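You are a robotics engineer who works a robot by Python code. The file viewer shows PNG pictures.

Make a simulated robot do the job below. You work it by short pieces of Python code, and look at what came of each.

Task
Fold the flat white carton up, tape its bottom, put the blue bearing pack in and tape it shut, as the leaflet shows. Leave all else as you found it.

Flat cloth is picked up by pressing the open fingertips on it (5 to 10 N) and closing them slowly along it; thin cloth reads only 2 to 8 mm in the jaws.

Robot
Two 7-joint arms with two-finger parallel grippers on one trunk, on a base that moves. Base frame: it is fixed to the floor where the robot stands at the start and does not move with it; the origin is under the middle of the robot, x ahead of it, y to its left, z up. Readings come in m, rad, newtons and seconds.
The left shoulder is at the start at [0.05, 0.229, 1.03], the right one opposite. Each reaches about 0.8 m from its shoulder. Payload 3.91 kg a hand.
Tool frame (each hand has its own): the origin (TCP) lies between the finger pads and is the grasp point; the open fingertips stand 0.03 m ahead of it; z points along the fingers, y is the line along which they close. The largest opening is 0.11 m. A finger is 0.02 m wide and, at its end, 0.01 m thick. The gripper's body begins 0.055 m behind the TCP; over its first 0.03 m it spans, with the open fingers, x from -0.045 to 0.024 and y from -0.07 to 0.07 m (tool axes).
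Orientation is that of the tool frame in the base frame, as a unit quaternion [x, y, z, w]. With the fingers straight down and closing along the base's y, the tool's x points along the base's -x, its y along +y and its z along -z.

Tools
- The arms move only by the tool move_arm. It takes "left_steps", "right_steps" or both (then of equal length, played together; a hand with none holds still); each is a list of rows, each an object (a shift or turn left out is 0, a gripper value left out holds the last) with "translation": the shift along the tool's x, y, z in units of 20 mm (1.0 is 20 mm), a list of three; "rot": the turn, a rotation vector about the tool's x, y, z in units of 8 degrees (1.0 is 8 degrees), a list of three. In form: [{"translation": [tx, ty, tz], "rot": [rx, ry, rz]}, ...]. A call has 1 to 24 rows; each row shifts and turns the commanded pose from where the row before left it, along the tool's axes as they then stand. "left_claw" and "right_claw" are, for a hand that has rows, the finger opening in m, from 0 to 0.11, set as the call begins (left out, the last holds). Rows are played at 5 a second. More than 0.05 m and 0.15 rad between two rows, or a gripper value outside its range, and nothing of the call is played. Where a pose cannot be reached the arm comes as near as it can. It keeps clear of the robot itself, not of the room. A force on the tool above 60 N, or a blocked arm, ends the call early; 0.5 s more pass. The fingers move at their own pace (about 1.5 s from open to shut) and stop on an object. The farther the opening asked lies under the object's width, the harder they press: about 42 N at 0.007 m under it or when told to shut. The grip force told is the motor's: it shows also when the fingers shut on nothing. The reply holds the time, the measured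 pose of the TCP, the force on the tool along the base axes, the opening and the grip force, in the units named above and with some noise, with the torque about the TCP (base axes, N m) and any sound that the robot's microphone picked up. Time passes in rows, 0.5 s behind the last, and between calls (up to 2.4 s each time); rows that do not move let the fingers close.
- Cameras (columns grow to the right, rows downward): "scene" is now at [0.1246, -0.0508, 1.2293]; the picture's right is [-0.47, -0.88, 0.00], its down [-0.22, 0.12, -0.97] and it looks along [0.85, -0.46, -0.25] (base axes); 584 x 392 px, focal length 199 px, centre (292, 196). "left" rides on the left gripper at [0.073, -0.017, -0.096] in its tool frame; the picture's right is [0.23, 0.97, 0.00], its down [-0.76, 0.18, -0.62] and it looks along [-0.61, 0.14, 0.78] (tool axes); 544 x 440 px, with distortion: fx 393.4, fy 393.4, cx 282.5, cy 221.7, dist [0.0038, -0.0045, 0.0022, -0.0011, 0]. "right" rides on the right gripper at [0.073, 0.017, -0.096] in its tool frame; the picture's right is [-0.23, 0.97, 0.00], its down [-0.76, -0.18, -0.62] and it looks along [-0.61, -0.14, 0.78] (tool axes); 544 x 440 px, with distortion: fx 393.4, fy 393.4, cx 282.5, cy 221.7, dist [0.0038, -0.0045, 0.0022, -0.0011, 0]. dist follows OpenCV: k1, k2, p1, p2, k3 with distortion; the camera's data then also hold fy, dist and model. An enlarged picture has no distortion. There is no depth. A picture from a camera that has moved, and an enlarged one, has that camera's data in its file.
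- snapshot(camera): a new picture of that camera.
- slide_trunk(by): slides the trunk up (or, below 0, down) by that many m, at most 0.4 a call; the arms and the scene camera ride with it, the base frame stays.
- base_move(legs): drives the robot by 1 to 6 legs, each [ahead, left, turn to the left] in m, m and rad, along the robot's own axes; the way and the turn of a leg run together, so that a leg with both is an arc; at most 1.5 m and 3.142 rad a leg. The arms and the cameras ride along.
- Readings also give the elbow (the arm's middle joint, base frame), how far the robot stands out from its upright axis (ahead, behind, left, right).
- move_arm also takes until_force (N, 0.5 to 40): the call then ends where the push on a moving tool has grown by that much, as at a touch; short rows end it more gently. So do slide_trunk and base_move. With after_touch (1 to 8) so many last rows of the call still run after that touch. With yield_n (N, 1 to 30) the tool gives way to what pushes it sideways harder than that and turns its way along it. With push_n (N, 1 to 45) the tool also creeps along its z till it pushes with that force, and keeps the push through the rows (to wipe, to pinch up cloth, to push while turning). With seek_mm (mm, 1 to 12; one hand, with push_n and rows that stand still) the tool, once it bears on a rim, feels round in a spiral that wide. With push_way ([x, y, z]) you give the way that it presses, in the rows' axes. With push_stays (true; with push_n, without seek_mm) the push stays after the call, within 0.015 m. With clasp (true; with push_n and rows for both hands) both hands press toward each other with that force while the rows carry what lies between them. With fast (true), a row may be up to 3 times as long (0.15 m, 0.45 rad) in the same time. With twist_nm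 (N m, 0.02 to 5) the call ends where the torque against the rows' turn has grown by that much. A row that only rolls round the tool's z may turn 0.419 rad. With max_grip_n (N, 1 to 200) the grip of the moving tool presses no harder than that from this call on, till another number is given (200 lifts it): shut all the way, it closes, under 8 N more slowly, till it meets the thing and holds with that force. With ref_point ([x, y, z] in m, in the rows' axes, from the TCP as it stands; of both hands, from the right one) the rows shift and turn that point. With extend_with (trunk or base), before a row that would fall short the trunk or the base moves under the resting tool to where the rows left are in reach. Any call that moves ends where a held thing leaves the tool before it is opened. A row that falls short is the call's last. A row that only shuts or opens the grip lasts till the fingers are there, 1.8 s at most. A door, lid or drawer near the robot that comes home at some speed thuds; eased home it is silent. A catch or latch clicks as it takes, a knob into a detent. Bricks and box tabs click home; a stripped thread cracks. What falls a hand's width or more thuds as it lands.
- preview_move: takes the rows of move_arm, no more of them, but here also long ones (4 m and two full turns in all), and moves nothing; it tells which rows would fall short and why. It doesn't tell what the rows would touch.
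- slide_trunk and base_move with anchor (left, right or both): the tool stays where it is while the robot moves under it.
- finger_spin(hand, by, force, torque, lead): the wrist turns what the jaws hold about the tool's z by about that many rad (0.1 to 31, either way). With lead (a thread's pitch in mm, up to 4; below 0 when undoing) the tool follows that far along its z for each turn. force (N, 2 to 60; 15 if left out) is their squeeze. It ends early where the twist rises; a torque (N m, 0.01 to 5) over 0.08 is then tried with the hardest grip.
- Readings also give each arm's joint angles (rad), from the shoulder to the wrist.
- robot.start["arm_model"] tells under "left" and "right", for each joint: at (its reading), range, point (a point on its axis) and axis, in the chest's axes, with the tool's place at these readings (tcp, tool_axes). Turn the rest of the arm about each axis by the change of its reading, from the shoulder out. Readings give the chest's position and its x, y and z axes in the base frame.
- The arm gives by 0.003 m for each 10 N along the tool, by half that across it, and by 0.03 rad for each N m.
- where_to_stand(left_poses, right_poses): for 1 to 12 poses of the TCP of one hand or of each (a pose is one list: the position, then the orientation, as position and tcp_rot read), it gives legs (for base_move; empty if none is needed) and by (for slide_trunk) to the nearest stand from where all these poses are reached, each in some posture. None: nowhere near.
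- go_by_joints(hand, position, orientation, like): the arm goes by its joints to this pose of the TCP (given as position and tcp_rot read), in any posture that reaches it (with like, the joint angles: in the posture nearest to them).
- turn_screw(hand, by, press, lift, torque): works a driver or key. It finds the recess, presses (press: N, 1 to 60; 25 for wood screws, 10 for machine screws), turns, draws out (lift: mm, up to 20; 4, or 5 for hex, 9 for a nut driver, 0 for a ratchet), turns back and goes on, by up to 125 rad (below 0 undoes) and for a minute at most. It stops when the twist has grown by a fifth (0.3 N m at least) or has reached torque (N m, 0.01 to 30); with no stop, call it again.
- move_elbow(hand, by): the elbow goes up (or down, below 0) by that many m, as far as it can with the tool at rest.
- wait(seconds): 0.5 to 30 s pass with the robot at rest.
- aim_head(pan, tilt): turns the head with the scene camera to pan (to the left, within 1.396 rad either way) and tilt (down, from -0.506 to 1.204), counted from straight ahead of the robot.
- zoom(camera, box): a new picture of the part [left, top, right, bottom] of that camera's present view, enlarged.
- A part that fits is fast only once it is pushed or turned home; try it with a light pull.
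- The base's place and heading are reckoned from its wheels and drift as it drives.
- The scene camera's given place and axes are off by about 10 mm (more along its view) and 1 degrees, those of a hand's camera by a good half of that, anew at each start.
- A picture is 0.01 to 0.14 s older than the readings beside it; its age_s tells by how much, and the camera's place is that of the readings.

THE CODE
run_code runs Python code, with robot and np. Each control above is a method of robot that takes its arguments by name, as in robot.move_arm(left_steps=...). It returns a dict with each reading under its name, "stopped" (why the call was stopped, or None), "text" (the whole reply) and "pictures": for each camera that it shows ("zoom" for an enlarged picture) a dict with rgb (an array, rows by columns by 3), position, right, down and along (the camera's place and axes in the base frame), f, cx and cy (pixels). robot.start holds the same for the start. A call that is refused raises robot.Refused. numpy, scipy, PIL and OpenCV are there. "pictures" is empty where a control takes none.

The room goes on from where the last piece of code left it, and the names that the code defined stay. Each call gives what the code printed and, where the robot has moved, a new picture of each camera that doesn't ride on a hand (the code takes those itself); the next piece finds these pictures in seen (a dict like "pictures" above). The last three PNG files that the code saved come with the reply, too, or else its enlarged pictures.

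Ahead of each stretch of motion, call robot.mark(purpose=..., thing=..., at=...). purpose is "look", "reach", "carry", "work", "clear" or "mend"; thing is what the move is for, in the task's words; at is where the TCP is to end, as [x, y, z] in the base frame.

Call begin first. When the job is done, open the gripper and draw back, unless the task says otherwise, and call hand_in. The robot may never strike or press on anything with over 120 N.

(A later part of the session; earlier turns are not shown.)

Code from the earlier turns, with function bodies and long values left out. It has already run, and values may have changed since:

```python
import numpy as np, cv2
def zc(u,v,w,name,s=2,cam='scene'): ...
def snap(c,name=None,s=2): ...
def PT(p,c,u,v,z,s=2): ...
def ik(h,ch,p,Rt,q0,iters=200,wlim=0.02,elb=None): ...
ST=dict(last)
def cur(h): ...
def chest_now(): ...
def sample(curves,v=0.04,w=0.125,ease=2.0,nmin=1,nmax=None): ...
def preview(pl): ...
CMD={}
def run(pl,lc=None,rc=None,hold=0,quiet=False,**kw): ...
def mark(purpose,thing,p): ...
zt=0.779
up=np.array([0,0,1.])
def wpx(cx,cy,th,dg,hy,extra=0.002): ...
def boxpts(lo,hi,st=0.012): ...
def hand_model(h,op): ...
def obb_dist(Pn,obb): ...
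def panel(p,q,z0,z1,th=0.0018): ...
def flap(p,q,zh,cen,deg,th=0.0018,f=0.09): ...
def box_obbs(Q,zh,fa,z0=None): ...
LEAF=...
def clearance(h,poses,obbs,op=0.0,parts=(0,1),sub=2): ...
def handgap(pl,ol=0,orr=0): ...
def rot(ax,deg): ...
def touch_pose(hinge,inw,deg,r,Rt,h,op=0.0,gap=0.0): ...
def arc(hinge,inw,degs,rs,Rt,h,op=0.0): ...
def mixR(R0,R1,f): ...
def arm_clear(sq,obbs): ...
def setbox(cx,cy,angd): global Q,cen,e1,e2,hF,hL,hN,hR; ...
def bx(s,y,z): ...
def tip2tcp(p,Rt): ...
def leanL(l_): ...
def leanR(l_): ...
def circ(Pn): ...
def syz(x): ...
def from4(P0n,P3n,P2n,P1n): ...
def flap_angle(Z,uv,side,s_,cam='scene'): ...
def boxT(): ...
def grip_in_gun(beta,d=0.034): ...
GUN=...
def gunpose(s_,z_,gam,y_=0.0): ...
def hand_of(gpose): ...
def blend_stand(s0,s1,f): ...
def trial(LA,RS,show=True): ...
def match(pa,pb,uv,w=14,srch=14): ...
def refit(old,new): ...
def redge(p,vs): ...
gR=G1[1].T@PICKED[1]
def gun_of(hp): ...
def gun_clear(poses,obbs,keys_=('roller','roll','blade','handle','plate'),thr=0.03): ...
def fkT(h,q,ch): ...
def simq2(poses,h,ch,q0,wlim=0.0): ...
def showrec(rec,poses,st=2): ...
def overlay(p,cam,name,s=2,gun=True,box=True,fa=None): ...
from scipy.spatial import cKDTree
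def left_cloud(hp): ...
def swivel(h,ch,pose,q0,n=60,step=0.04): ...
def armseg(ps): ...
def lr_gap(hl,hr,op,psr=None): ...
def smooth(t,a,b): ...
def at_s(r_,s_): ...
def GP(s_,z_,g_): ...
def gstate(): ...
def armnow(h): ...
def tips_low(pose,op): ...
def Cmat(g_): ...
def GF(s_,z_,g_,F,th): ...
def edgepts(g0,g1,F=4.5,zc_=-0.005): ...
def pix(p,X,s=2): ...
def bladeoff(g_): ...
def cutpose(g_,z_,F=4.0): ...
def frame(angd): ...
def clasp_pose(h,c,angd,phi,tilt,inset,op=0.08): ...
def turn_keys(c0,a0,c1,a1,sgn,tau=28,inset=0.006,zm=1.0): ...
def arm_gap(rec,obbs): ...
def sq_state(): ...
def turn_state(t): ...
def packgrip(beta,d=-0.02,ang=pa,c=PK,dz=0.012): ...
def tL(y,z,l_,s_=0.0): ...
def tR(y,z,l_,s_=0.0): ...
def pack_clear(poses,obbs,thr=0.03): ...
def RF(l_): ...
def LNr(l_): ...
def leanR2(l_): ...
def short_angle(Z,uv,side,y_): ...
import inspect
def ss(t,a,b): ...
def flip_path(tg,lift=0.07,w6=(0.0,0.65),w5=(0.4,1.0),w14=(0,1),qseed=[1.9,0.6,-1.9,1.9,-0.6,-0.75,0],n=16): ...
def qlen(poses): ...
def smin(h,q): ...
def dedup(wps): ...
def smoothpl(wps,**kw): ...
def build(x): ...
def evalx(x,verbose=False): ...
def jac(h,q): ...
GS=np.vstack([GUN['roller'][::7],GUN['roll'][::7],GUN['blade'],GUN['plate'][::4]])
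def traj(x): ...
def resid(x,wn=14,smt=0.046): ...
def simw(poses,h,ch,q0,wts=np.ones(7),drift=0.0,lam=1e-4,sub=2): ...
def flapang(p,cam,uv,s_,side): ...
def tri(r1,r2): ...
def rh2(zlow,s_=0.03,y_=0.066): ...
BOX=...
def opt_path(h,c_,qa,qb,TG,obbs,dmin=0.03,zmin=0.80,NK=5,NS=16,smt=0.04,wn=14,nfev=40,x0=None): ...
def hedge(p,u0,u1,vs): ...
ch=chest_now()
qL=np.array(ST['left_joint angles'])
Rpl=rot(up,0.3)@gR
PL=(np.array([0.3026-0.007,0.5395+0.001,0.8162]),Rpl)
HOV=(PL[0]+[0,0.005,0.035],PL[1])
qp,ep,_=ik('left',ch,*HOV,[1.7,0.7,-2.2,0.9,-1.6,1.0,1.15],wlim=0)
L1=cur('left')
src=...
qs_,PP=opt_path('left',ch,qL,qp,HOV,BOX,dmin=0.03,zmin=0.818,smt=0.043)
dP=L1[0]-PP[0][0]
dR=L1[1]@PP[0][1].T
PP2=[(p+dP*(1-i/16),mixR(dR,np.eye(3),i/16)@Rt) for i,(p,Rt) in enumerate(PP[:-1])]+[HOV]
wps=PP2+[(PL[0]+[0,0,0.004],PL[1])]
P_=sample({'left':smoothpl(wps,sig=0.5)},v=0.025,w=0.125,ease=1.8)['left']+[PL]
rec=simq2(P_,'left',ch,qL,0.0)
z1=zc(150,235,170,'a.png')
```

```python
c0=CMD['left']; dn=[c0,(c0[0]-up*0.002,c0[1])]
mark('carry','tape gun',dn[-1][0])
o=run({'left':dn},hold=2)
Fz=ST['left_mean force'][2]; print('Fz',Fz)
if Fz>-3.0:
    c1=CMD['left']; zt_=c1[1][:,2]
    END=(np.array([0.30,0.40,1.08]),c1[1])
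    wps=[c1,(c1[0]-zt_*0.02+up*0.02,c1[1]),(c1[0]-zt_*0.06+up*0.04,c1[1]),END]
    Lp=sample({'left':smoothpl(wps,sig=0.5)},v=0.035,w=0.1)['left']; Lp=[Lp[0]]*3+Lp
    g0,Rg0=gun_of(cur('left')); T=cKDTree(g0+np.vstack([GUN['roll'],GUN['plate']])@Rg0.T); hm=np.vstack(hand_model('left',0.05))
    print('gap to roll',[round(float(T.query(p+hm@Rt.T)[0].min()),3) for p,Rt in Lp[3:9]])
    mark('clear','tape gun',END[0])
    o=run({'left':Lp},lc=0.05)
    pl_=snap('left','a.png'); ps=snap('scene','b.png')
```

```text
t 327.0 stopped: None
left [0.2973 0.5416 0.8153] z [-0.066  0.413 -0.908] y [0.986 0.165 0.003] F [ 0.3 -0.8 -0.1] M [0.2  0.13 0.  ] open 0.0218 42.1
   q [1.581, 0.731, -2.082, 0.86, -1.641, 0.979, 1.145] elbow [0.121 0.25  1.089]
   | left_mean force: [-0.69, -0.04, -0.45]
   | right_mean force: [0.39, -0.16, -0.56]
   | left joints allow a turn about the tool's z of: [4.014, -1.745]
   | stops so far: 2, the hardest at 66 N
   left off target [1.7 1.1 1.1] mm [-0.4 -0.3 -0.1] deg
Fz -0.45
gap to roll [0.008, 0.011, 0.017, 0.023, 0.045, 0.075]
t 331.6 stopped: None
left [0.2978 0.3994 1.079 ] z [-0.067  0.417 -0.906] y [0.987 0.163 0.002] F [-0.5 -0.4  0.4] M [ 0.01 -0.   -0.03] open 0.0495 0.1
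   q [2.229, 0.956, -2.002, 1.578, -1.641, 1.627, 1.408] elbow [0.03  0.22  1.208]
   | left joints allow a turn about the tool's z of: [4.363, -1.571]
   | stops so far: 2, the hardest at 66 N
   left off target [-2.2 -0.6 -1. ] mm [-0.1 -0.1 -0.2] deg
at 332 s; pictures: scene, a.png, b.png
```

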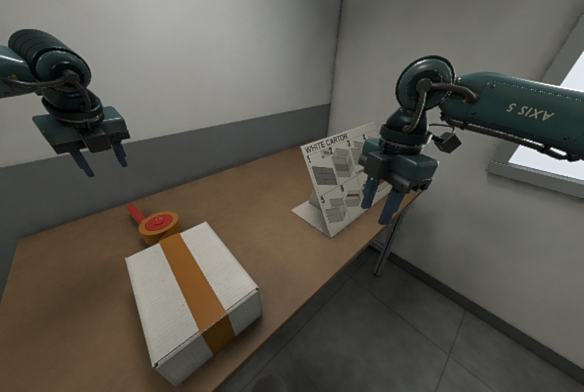

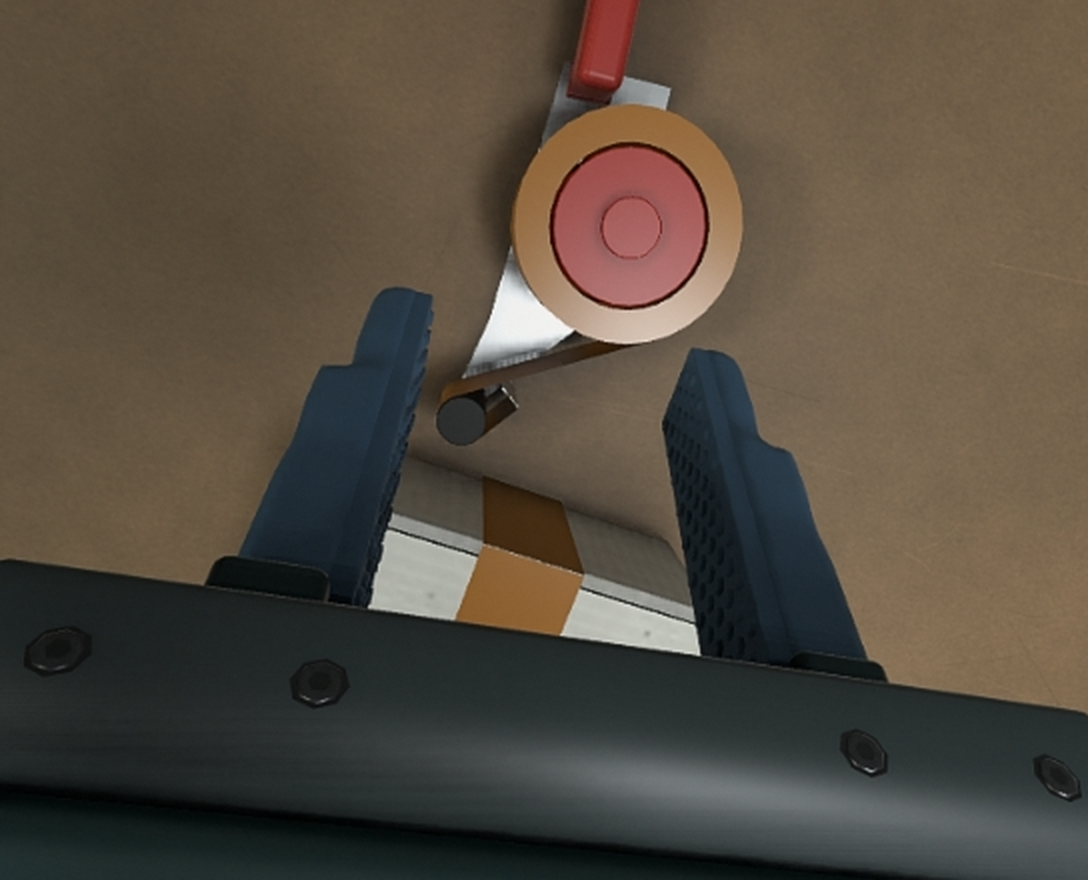

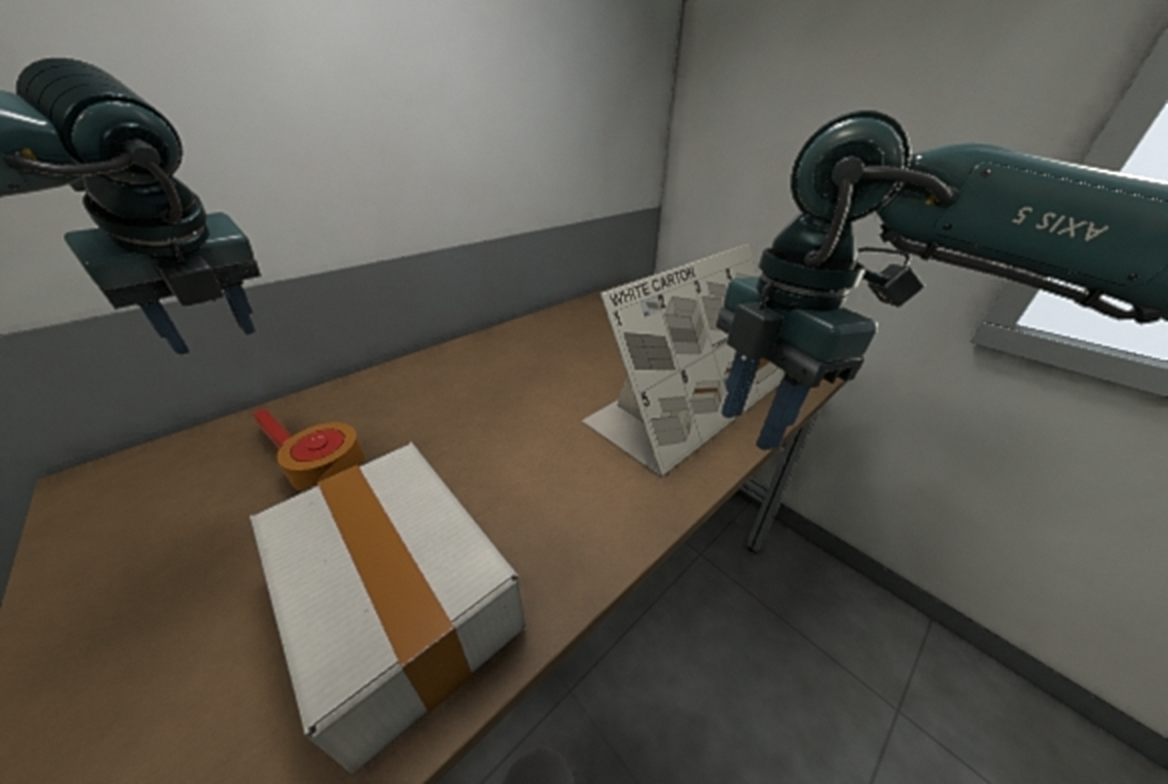

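```python
za=zc(265,268,110,'a.png',cam='left'); zb=zc(210,325,140,'b.png'); zl=zc(335,185,130,'c.png')
print('roller',PT(pl_,'left',461,420,0.8365).round(4),'hub',PT(pl_,'left',631,227,0.841).round(4),'plate corner',PT(pl_,'left',671,88,zt+0.003).round(4))
print('table corner',PT(ps,'scene',37,479,zt).round(3),'leaflet',PT(ps,'scene',662,475,zt).round(3),PT(ps,'scene',583,421,zt).round(3))
```

```text
roller [0.2918 0.3485 0.8365] hub [0.3333 0.4593 0.841 ] plate corner [0.3361 0.5346 0.782 ]
table corner [-0.014  0.743  0.779] leaflet [0.737 0.094 0.779] [0.732 0.282 0.779]
at 332 s; pictures: a.png, b.png, c.png
```

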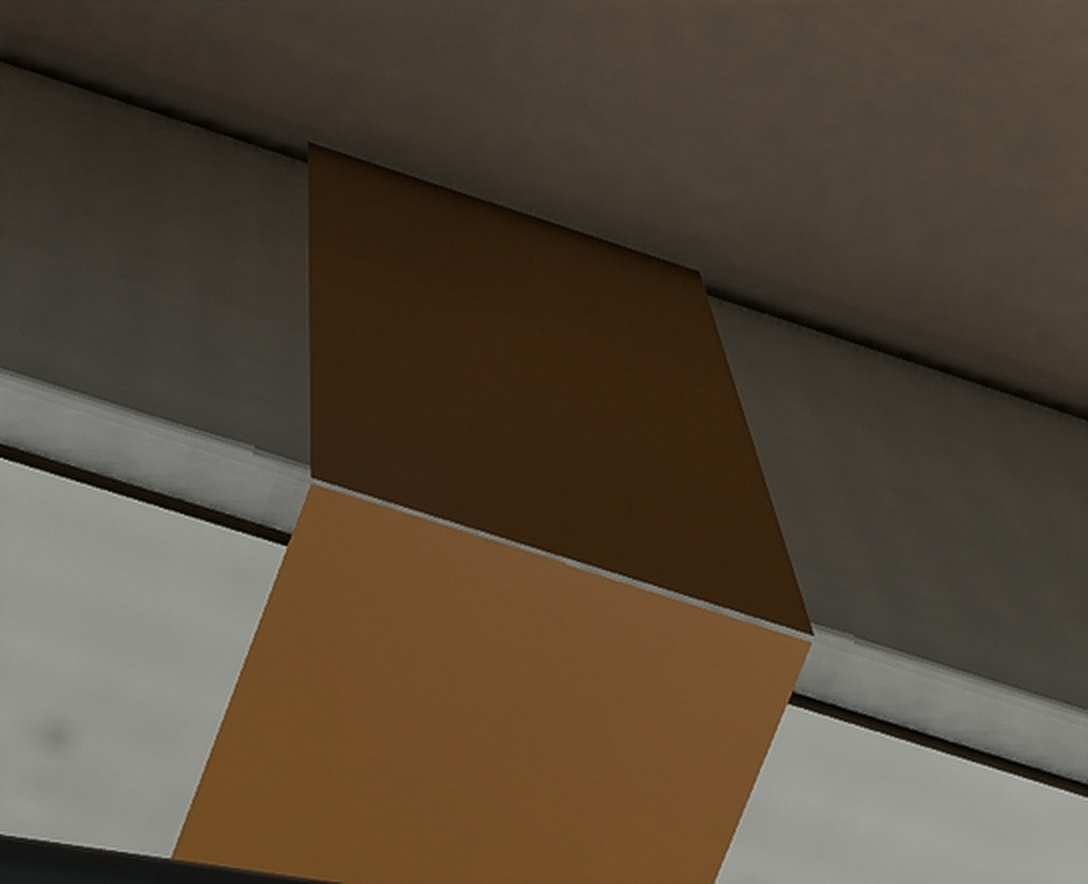

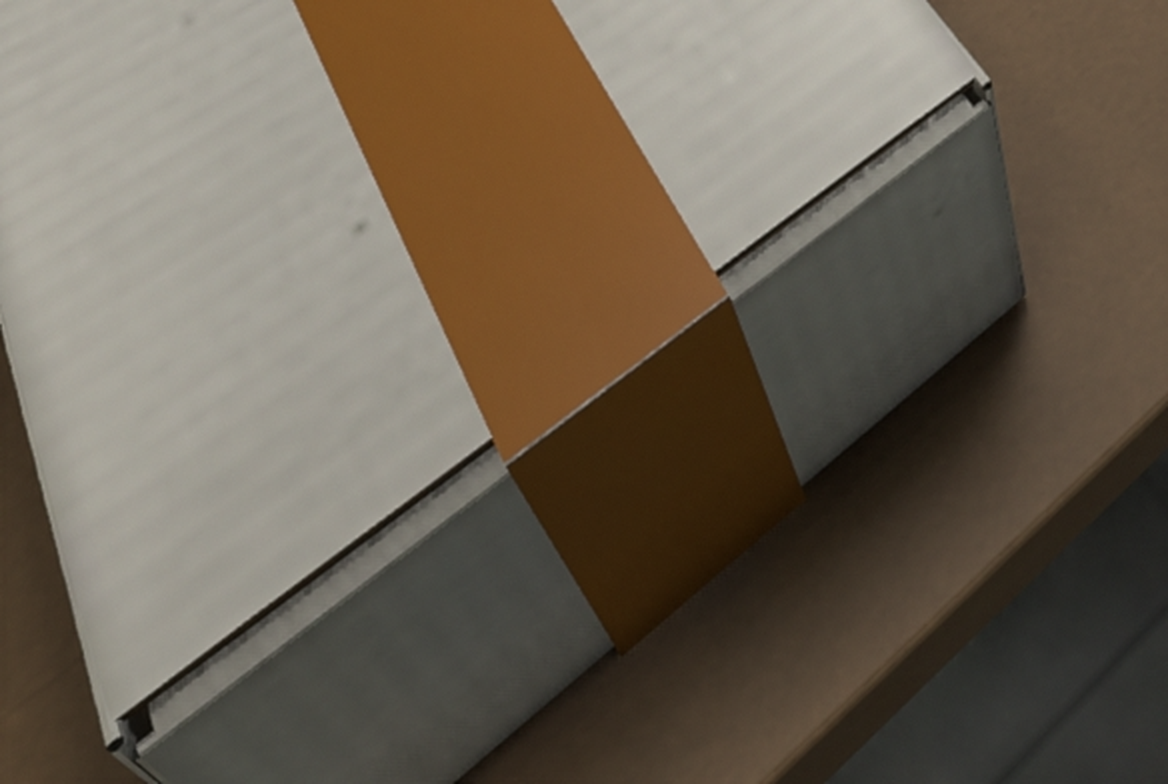

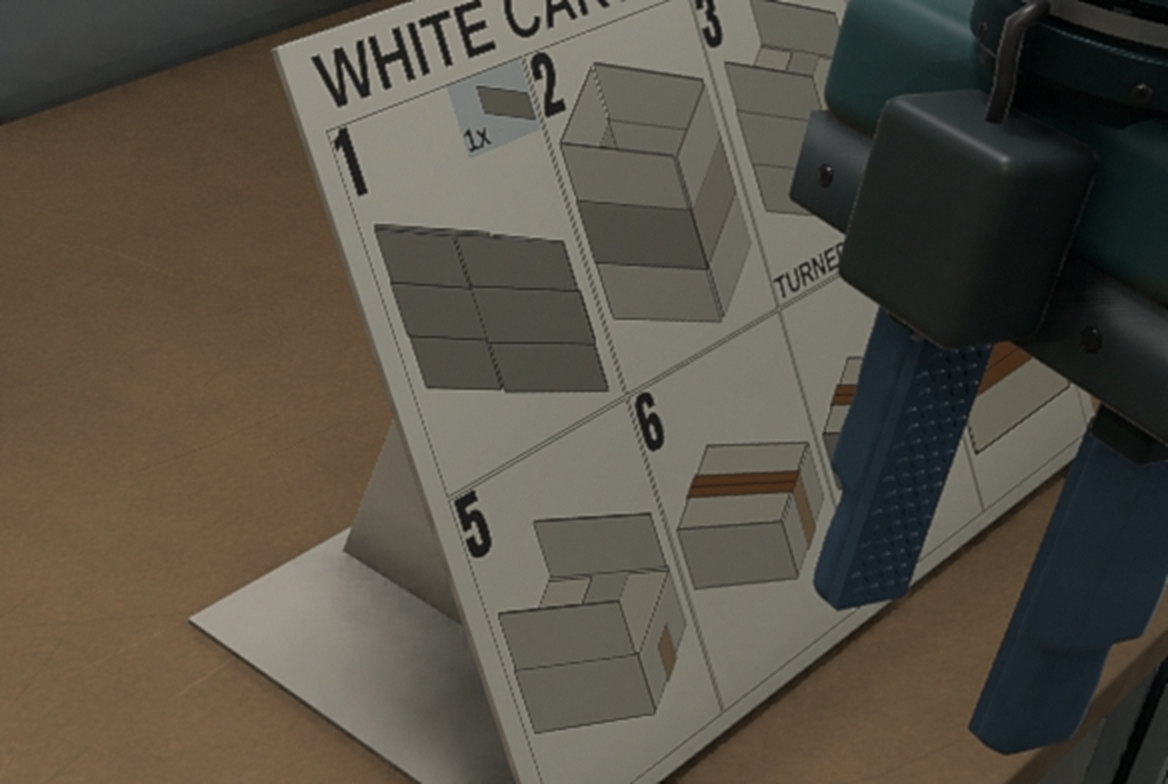

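Request:
hand_in()

```text
Handed in.
```

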